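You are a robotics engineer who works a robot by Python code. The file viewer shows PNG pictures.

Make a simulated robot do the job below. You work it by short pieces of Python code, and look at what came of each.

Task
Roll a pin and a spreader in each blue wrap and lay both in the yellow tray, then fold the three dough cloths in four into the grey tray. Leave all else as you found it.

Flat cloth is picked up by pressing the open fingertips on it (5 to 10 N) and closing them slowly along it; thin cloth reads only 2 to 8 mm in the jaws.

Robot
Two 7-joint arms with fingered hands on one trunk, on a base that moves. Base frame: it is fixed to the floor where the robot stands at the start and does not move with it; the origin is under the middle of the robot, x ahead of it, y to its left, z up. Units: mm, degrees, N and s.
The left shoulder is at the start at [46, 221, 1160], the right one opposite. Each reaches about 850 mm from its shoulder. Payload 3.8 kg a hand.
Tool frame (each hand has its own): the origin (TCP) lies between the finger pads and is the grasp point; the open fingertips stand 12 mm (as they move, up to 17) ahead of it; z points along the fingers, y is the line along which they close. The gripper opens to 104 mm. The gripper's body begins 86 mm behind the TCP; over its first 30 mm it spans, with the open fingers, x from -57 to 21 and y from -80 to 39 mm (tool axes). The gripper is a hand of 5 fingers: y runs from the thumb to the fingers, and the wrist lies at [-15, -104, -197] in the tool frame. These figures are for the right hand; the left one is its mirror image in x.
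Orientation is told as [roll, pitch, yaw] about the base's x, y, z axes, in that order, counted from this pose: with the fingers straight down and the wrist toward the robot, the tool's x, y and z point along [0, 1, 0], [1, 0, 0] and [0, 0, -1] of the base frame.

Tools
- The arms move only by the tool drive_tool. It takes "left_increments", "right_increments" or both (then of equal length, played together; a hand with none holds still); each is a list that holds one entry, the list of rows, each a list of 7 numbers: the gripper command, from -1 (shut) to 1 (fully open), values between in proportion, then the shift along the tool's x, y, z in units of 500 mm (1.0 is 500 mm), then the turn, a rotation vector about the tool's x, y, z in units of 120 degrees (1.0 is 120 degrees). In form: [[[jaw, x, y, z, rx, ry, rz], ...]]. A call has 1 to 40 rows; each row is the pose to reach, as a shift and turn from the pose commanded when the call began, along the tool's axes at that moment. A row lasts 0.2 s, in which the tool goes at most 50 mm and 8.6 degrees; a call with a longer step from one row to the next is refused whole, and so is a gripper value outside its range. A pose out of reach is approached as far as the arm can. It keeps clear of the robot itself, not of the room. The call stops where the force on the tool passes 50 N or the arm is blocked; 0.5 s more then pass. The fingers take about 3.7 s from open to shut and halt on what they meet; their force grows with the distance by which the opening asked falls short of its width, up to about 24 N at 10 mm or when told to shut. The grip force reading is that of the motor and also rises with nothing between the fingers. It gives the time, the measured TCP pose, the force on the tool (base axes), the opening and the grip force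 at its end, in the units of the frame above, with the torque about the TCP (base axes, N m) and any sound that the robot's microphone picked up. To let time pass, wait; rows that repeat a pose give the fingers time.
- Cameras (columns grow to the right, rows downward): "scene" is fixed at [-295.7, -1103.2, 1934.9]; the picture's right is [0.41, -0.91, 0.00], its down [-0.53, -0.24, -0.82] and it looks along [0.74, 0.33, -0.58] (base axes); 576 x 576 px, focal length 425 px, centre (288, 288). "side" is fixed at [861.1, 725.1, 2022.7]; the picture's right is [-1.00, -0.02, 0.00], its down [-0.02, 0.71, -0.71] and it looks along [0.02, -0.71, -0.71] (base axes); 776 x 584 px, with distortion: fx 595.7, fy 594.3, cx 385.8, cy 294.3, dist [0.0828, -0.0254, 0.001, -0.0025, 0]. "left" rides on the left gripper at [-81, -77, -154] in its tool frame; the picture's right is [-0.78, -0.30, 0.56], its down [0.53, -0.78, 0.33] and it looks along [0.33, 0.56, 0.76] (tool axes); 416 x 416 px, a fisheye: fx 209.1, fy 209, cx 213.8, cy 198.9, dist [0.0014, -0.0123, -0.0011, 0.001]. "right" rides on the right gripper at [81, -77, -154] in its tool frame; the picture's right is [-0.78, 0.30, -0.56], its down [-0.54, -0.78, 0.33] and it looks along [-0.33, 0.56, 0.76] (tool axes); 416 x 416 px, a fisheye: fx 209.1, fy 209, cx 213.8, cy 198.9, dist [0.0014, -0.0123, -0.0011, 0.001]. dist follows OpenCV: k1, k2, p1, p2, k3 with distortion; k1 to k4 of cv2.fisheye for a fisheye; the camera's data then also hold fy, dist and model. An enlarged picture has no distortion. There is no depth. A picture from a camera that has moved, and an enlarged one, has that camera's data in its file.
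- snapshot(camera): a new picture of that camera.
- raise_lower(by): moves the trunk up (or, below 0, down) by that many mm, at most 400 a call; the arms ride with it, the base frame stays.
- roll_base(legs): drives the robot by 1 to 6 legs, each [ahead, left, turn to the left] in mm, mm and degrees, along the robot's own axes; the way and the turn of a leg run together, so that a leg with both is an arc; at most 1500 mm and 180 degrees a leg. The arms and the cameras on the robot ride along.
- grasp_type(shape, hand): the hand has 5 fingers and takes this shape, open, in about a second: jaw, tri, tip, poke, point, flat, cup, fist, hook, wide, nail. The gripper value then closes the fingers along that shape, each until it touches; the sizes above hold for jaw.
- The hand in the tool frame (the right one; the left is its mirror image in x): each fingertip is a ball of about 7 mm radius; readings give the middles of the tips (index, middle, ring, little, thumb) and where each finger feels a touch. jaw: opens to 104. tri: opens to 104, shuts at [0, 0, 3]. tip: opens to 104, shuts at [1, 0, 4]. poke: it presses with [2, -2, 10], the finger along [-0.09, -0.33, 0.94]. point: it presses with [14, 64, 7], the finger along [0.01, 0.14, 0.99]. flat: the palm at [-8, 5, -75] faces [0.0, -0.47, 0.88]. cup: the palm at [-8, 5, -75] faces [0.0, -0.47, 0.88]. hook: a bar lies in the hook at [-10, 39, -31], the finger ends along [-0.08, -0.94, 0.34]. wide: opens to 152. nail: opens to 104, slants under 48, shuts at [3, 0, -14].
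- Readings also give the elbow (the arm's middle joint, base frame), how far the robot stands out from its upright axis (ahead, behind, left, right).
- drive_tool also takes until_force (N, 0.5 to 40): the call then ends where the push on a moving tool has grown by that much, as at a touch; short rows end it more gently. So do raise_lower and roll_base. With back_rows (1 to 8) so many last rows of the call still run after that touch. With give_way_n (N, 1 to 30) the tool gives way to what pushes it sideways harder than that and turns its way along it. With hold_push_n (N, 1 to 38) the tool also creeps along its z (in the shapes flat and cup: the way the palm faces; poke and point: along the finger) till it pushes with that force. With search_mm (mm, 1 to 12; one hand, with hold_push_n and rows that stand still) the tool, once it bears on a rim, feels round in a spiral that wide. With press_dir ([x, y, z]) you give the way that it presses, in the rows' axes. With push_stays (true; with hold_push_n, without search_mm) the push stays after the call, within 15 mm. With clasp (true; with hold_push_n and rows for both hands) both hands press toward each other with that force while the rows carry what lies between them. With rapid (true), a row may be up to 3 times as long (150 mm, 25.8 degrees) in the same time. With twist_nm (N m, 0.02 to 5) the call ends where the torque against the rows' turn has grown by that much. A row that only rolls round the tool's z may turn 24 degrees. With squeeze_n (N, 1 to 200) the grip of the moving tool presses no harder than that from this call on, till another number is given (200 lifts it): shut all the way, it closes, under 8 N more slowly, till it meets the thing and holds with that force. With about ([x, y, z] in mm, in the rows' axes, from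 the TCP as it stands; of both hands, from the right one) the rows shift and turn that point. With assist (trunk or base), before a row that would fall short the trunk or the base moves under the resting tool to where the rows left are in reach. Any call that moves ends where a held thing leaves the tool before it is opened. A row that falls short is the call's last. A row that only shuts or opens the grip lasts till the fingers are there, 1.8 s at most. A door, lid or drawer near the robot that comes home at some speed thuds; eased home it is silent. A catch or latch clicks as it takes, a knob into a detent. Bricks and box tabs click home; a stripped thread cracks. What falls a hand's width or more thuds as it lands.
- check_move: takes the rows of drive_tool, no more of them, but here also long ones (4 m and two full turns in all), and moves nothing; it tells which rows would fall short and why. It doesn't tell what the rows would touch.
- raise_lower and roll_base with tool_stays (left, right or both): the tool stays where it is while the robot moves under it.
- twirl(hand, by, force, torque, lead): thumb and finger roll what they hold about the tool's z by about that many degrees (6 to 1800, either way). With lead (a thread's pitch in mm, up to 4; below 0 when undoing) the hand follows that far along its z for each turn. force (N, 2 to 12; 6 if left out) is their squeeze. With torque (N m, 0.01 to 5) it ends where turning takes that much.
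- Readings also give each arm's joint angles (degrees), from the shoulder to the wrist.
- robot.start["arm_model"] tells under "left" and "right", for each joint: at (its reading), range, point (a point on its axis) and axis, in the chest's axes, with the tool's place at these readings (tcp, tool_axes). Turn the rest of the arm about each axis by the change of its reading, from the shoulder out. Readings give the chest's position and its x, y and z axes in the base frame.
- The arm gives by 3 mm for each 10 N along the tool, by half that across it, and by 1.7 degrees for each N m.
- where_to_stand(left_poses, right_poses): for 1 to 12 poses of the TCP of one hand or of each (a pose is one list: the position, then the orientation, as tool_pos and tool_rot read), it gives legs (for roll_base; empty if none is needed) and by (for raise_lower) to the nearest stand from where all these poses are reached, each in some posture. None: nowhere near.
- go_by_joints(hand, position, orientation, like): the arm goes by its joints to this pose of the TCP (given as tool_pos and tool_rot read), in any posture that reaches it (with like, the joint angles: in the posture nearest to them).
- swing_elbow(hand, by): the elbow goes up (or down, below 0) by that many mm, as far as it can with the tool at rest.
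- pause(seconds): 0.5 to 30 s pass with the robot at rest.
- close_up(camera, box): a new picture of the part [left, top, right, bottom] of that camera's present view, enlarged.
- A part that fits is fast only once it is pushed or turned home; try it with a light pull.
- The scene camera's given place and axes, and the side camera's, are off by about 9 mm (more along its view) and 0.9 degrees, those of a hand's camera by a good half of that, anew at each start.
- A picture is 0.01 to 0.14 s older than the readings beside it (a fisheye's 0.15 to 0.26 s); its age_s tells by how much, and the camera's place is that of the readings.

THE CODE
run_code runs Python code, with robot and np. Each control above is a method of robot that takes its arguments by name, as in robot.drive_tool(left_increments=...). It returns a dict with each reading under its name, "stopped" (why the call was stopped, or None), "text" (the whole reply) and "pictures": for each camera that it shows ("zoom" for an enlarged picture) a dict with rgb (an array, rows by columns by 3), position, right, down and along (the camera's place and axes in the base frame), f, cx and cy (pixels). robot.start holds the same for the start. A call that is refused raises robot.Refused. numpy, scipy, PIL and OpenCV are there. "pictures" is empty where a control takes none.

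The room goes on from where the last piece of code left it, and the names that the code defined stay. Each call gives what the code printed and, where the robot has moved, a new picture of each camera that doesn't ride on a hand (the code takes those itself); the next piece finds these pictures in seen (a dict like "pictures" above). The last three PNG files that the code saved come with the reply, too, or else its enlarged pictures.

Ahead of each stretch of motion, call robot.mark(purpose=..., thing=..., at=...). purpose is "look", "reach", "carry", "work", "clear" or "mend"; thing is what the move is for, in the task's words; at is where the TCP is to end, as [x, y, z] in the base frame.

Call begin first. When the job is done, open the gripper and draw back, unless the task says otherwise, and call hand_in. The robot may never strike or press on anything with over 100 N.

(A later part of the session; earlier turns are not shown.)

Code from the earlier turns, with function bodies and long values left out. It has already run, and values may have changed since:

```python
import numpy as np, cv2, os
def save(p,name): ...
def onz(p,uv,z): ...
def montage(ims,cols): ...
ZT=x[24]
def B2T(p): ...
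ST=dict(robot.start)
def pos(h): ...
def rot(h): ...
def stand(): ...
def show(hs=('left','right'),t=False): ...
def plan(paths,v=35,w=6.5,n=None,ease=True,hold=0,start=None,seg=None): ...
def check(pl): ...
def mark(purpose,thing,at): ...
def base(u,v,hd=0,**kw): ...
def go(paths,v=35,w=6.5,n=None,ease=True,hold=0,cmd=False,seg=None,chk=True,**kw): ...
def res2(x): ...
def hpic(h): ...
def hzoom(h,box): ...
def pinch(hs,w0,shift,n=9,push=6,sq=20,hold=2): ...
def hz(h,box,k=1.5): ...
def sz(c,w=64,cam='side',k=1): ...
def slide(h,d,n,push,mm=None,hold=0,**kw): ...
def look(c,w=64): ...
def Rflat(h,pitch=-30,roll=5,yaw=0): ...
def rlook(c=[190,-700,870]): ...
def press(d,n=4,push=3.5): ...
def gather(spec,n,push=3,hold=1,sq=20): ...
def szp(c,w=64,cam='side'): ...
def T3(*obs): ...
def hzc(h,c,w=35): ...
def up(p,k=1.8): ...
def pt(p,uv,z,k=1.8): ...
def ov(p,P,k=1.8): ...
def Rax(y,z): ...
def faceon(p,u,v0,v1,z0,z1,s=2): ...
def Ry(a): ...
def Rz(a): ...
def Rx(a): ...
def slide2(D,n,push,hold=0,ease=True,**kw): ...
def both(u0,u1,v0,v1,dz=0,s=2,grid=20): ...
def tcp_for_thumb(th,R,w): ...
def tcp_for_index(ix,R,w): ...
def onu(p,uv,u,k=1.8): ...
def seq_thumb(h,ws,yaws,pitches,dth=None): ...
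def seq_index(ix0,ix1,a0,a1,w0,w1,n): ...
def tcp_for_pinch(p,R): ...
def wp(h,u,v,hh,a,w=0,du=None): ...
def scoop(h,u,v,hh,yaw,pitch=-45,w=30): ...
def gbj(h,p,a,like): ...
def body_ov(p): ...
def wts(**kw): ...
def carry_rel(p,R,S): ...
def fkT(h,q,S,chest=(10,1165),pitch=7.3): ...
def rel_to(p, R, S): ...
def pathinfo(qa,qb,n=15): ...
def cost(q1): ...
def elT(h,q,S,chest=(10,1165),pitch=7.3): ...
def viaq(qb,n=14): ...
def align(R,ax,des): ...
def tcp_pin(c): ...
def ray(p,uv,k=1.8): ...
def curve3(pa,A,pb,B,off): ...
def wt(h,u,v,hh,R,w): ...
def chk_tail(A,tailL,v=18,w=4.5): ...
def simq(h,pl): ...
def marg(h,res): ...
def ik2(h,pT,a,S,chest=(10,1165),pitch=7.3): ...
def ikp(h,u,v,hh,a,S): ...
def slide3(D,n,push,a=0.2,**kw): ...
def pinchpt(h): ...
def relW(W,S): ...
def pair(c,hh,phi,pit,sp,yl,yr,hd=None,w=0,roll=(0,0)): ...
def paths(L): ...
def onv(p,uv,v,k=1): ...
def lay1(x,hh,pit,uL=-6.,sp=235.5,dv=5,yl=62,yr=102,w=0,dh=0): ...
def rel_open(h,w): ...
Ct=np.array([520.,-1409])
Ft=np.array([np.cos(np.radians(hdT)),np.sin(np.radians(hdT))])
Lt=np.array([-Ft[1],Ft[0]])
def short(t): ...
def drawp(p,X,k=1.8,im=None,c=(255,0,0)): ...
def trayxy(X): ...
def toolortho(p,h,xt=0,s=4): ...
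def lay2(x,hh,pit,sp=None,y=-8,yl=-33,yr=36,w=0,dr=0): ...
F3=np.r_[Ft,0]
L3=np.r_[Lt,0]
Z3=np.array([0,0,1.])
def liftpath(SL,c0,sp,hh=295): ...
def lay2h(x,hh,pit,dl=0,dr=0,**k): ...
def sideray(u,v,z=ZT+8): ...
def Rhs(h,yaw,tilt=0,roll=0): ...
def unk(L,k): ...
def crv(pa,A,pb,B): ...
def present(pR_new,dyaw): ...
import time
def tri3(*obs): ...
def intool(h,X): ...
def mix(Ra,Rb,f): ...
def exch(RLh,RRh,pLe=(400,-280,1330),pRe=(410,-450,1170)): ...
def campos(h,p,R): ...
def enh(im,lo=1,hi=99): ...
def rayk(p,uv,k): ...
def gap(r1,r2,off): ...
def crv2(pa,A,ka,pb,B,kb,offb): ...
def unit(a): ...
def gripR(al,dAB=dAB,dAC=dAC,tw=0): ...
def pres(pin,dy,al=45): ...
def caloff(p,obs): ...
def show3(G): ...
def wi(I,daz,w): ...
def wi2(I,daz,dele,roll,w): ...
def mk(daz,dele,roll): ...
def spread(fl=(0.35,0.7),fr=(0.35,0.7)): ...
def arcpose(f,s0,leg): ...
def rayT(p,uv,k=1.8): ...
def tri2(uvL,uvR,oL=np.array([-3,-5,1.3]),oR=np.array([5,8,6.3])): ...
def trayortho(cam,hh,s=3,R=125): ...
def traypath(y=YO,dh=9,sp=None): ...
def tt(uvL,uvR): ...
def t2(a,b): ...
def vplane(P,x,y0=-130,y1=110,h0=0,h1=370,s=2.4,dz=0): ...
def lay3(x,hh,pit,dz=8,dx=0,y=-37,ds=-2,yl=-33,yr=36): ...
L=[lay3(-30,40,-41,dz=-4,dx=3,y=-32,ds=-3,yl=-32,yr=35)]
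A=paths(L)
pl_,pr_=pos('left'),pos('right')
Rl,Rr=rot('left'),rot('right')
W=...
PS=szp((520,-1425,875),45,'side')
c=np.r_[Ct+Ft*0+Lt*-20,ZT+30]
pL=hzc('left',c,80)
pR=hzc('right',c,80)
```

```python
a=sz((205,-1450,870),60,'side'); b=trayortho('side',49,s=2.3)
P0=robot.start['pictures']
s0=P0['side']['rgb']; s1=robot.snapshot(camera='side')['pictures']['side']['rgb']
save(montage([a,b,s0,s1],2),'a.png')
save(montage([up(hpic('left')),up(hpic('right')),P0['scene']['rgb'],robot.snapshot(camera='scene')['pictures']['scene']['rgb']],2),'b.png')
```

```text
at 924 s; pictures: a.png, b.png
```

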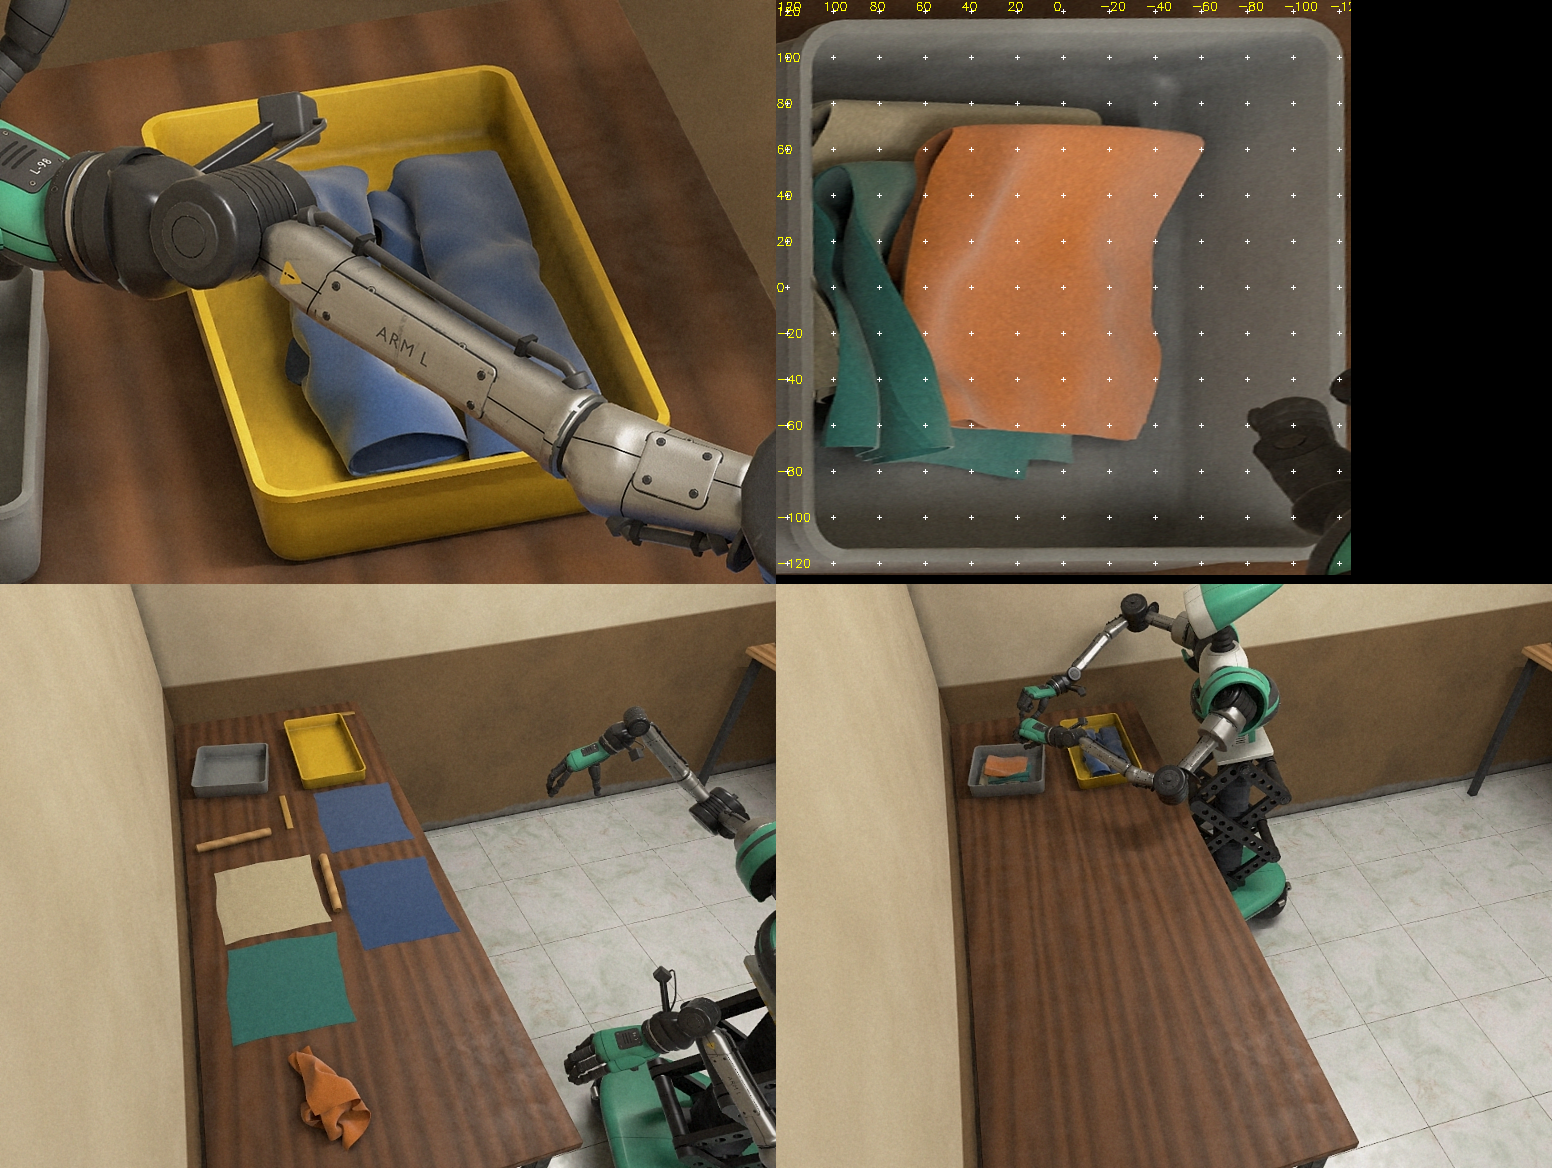

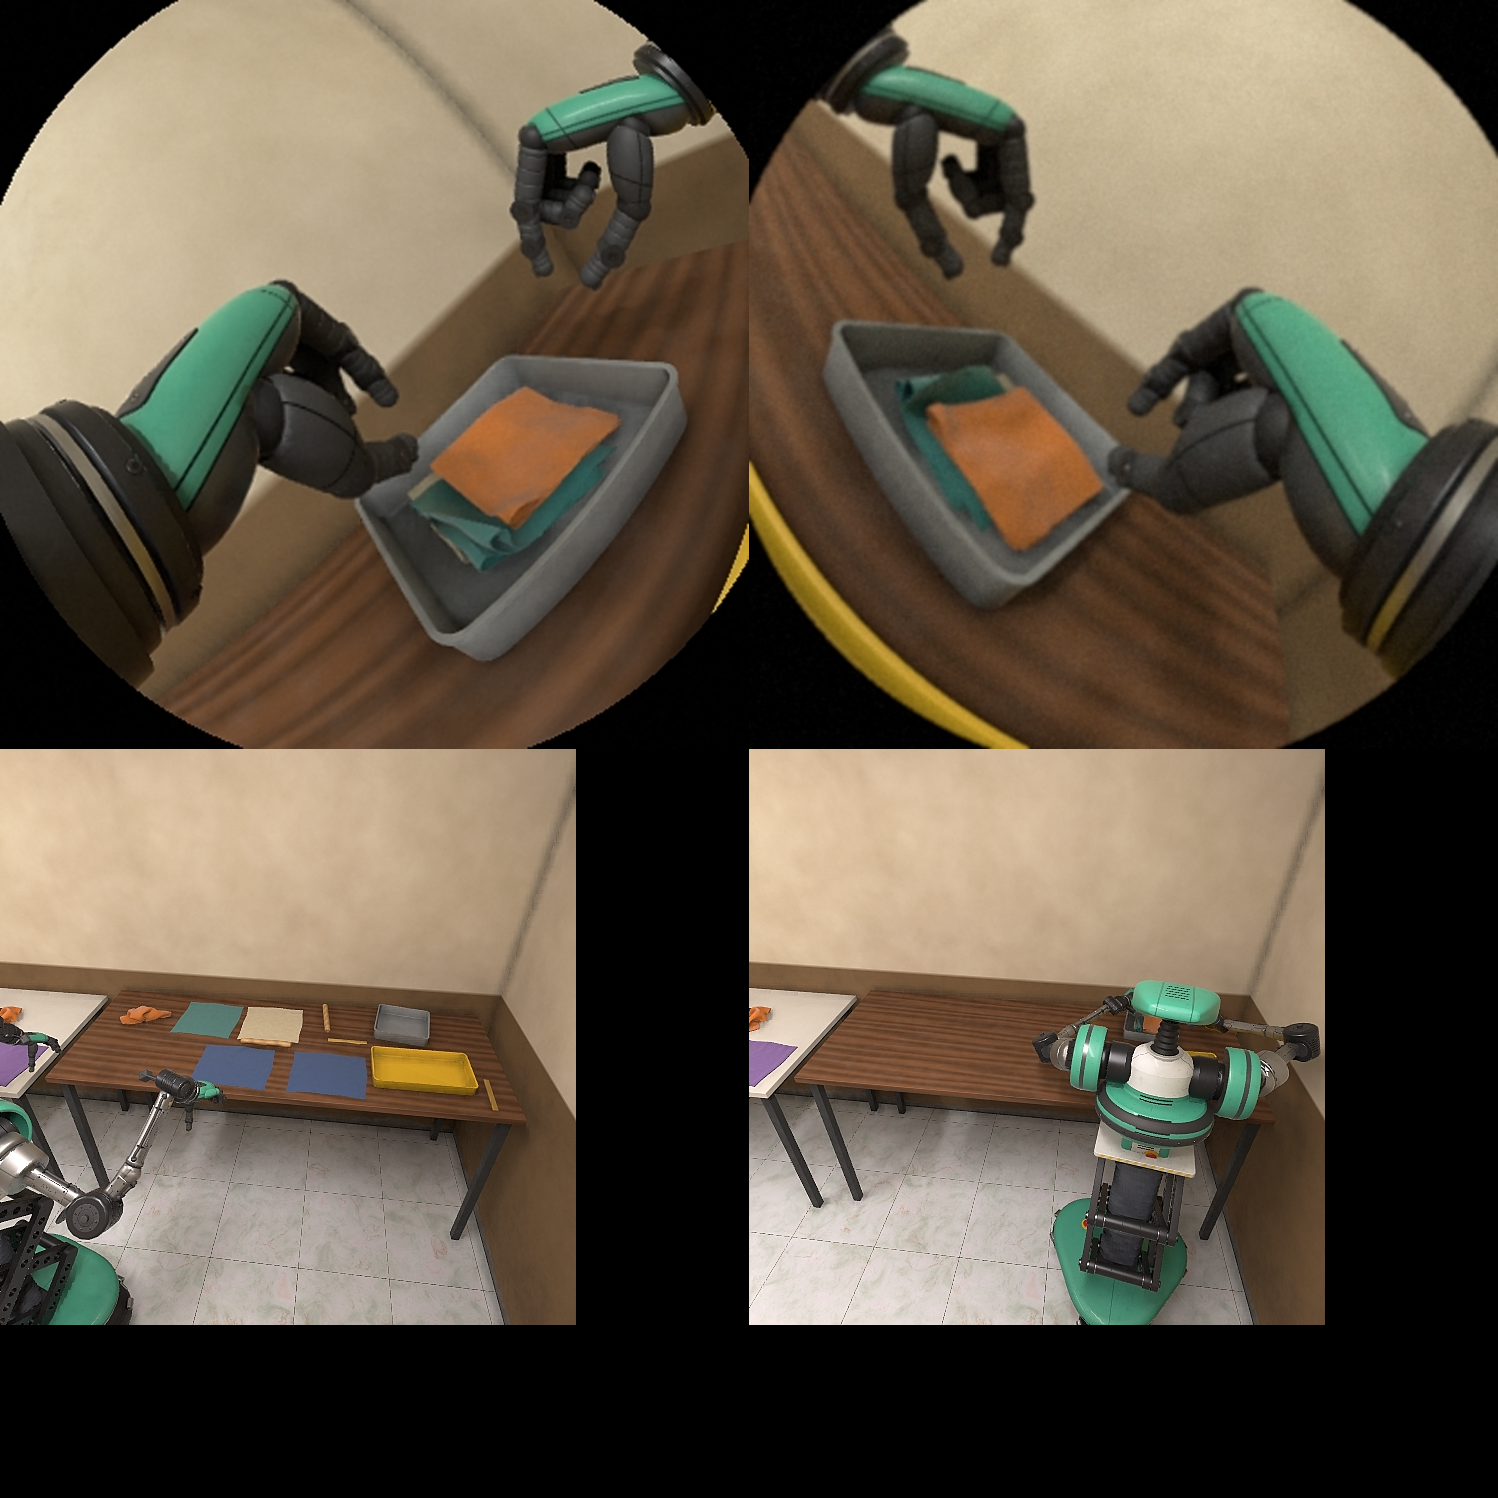

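```python
pl_,pr_=pos('left'),pos('right'); Rl,Rr=rot('left'),rot('right')
W={'left':[(pl_+Z3*60+L3*25,Rl,100)],'right':[(pr_+Z3*60,Rr,100)]}
print(short(check(plan(W,n=14))))
S=(-700,-1080,-8.8)
mark('clear','both trays',W['left'][-1][0]+np.r_[np.array(S[:2])-stand()[:2],0])
go(W,n=14); show()
base(*S); show()
time.sleep(2)
save(montage([sz((205,-1450,870),60,'side'),sz((520,-1409,865),45,'side'),sz((205,-1450,870),62,'scene'),sz((520,-1409,865),36,'scene')],2),'a.png')
```

```text
['ok']
t 927.3 stopped None stand [ -219.7 -1306.2    -8.8]
  left [  464.9 -1332.6  1055.6] [  0.3 -41.2 -42. ] F [-0.7 -0.8 -1.7] w 97.5 gf 0.0 elb [  97. -954. 1052.] q [65, 41, -51, 94, 48, -30, 18]
  right [  437.8 -1493.6  1057. ] [  0.1 -41.3  25.4] F [0.2 0.4 0. ] w 97.2 gf 0.1 elb [  -22. -1742.  1241.] q [121, 43, -127, 94, 149, 11, -40]
   left joints allow a turn about the tool's z of: [10.0, -200.0] | right joints allow a turn about the tool's z of: [10.0, -150.0] | stops so far: 2, the hardest at 69 N
t 930.4 stopped None stand [ -691.3 -1075.9    -8.9]
  left [   -6.6 -1101.5  1054.4] [  0.2 -41.1 -41.7] F [-1.3 -0.6 -1.5] w 97.5 gf 0.1 elb [-377. -724. 1052.] q [65, 41, -51, 94, 48, -30, 18]
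  right [  -33.  -1262.8  1055.2] [  0.2 -41.2  25.5] F [ 0.4  0.1 -0.2] w 97.2 gf 0.0 elb [ -493. -1512.  1240.] q [121, 43, -127, 93, 149, 11, -40]
   stops so far: 2, the hardest at 69 N
at 930 s; pictures: scene, side, a.png
```

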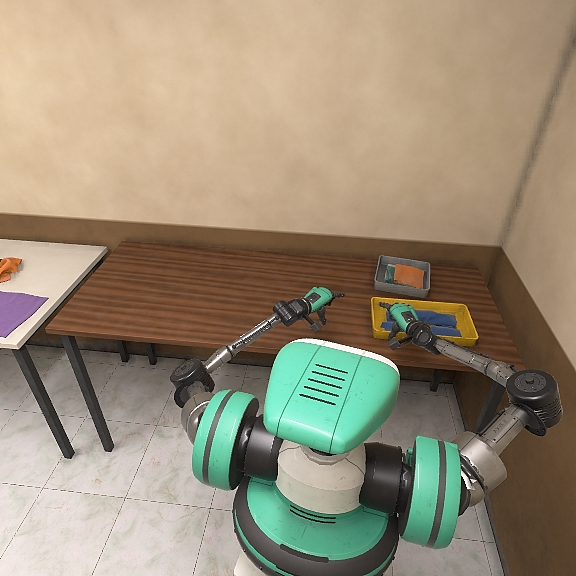

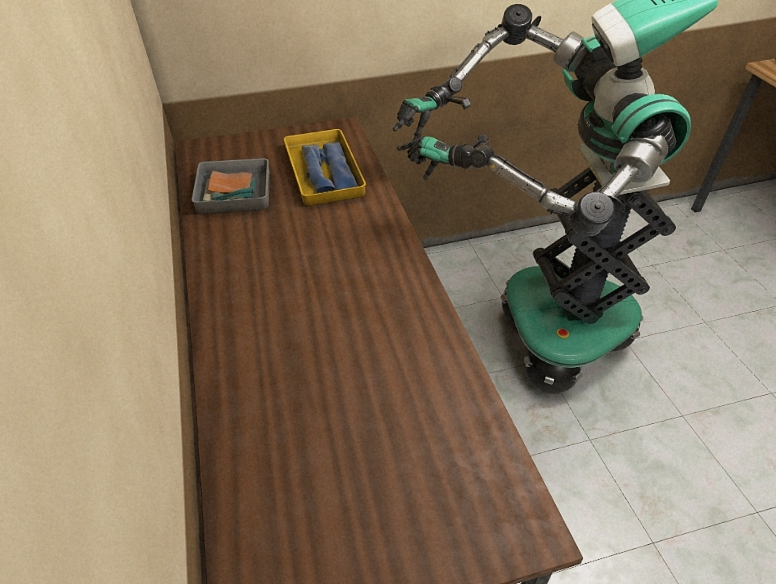

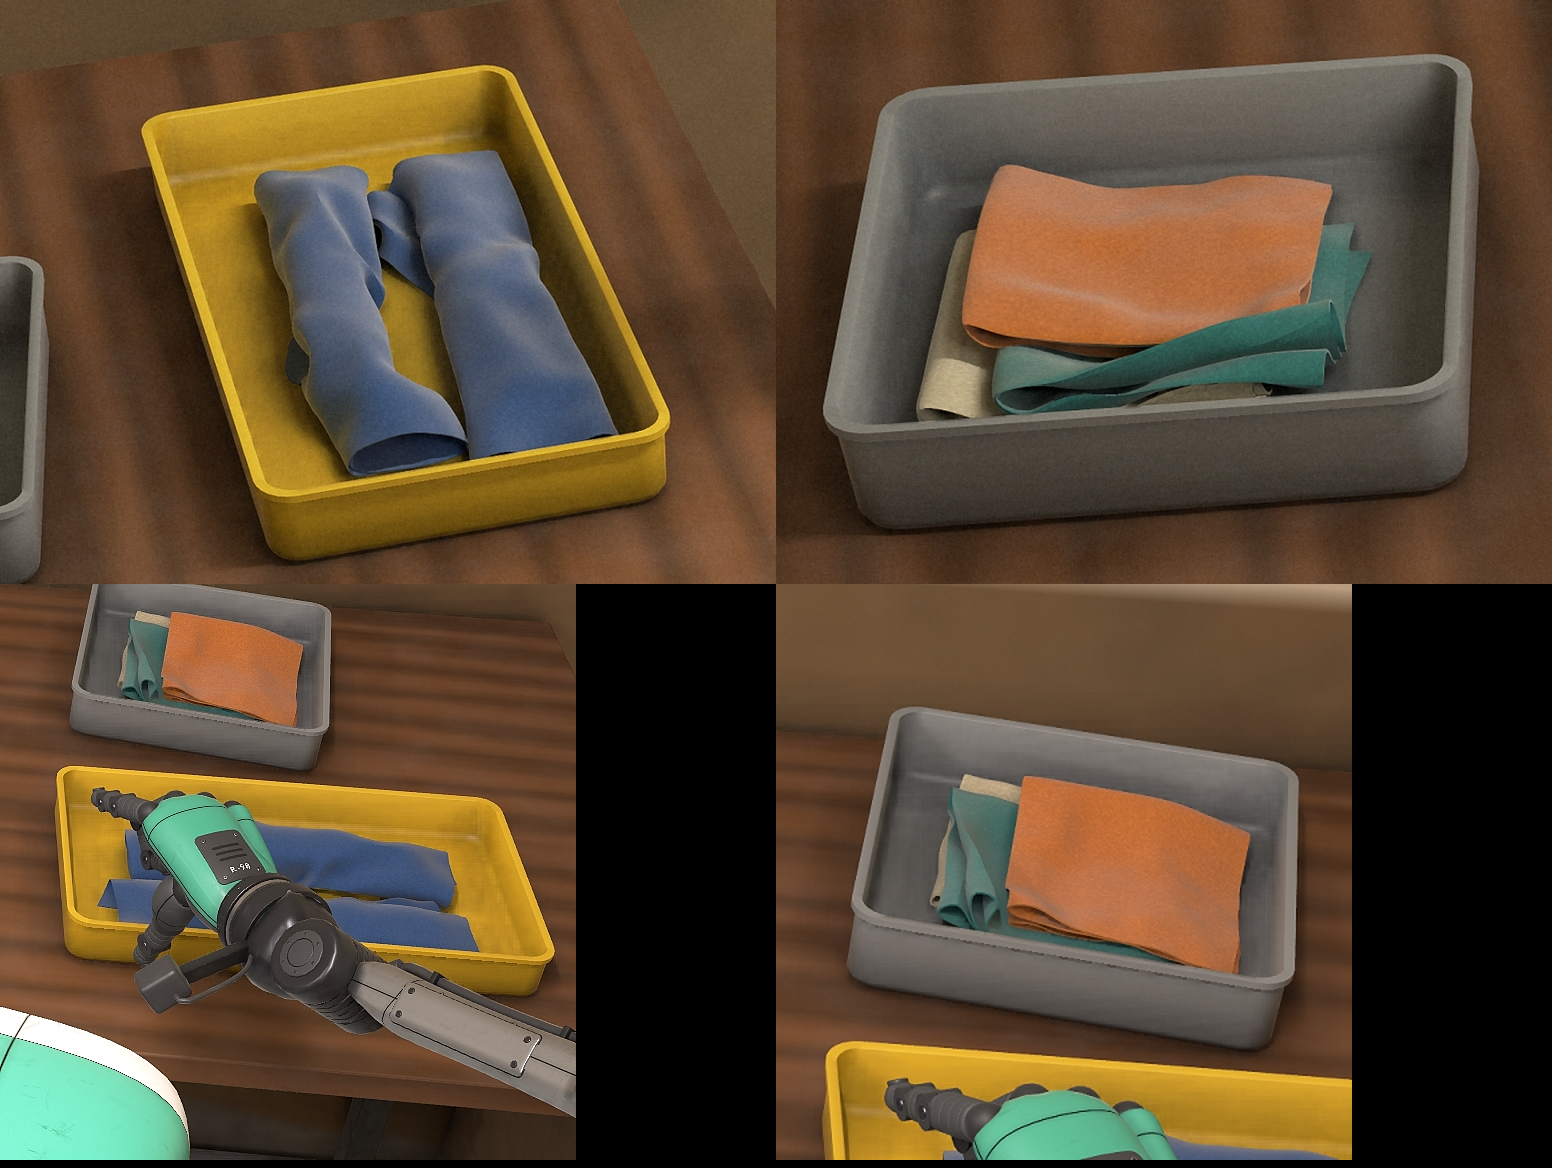

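Request:
hand_in()

```text
Handed in.
```

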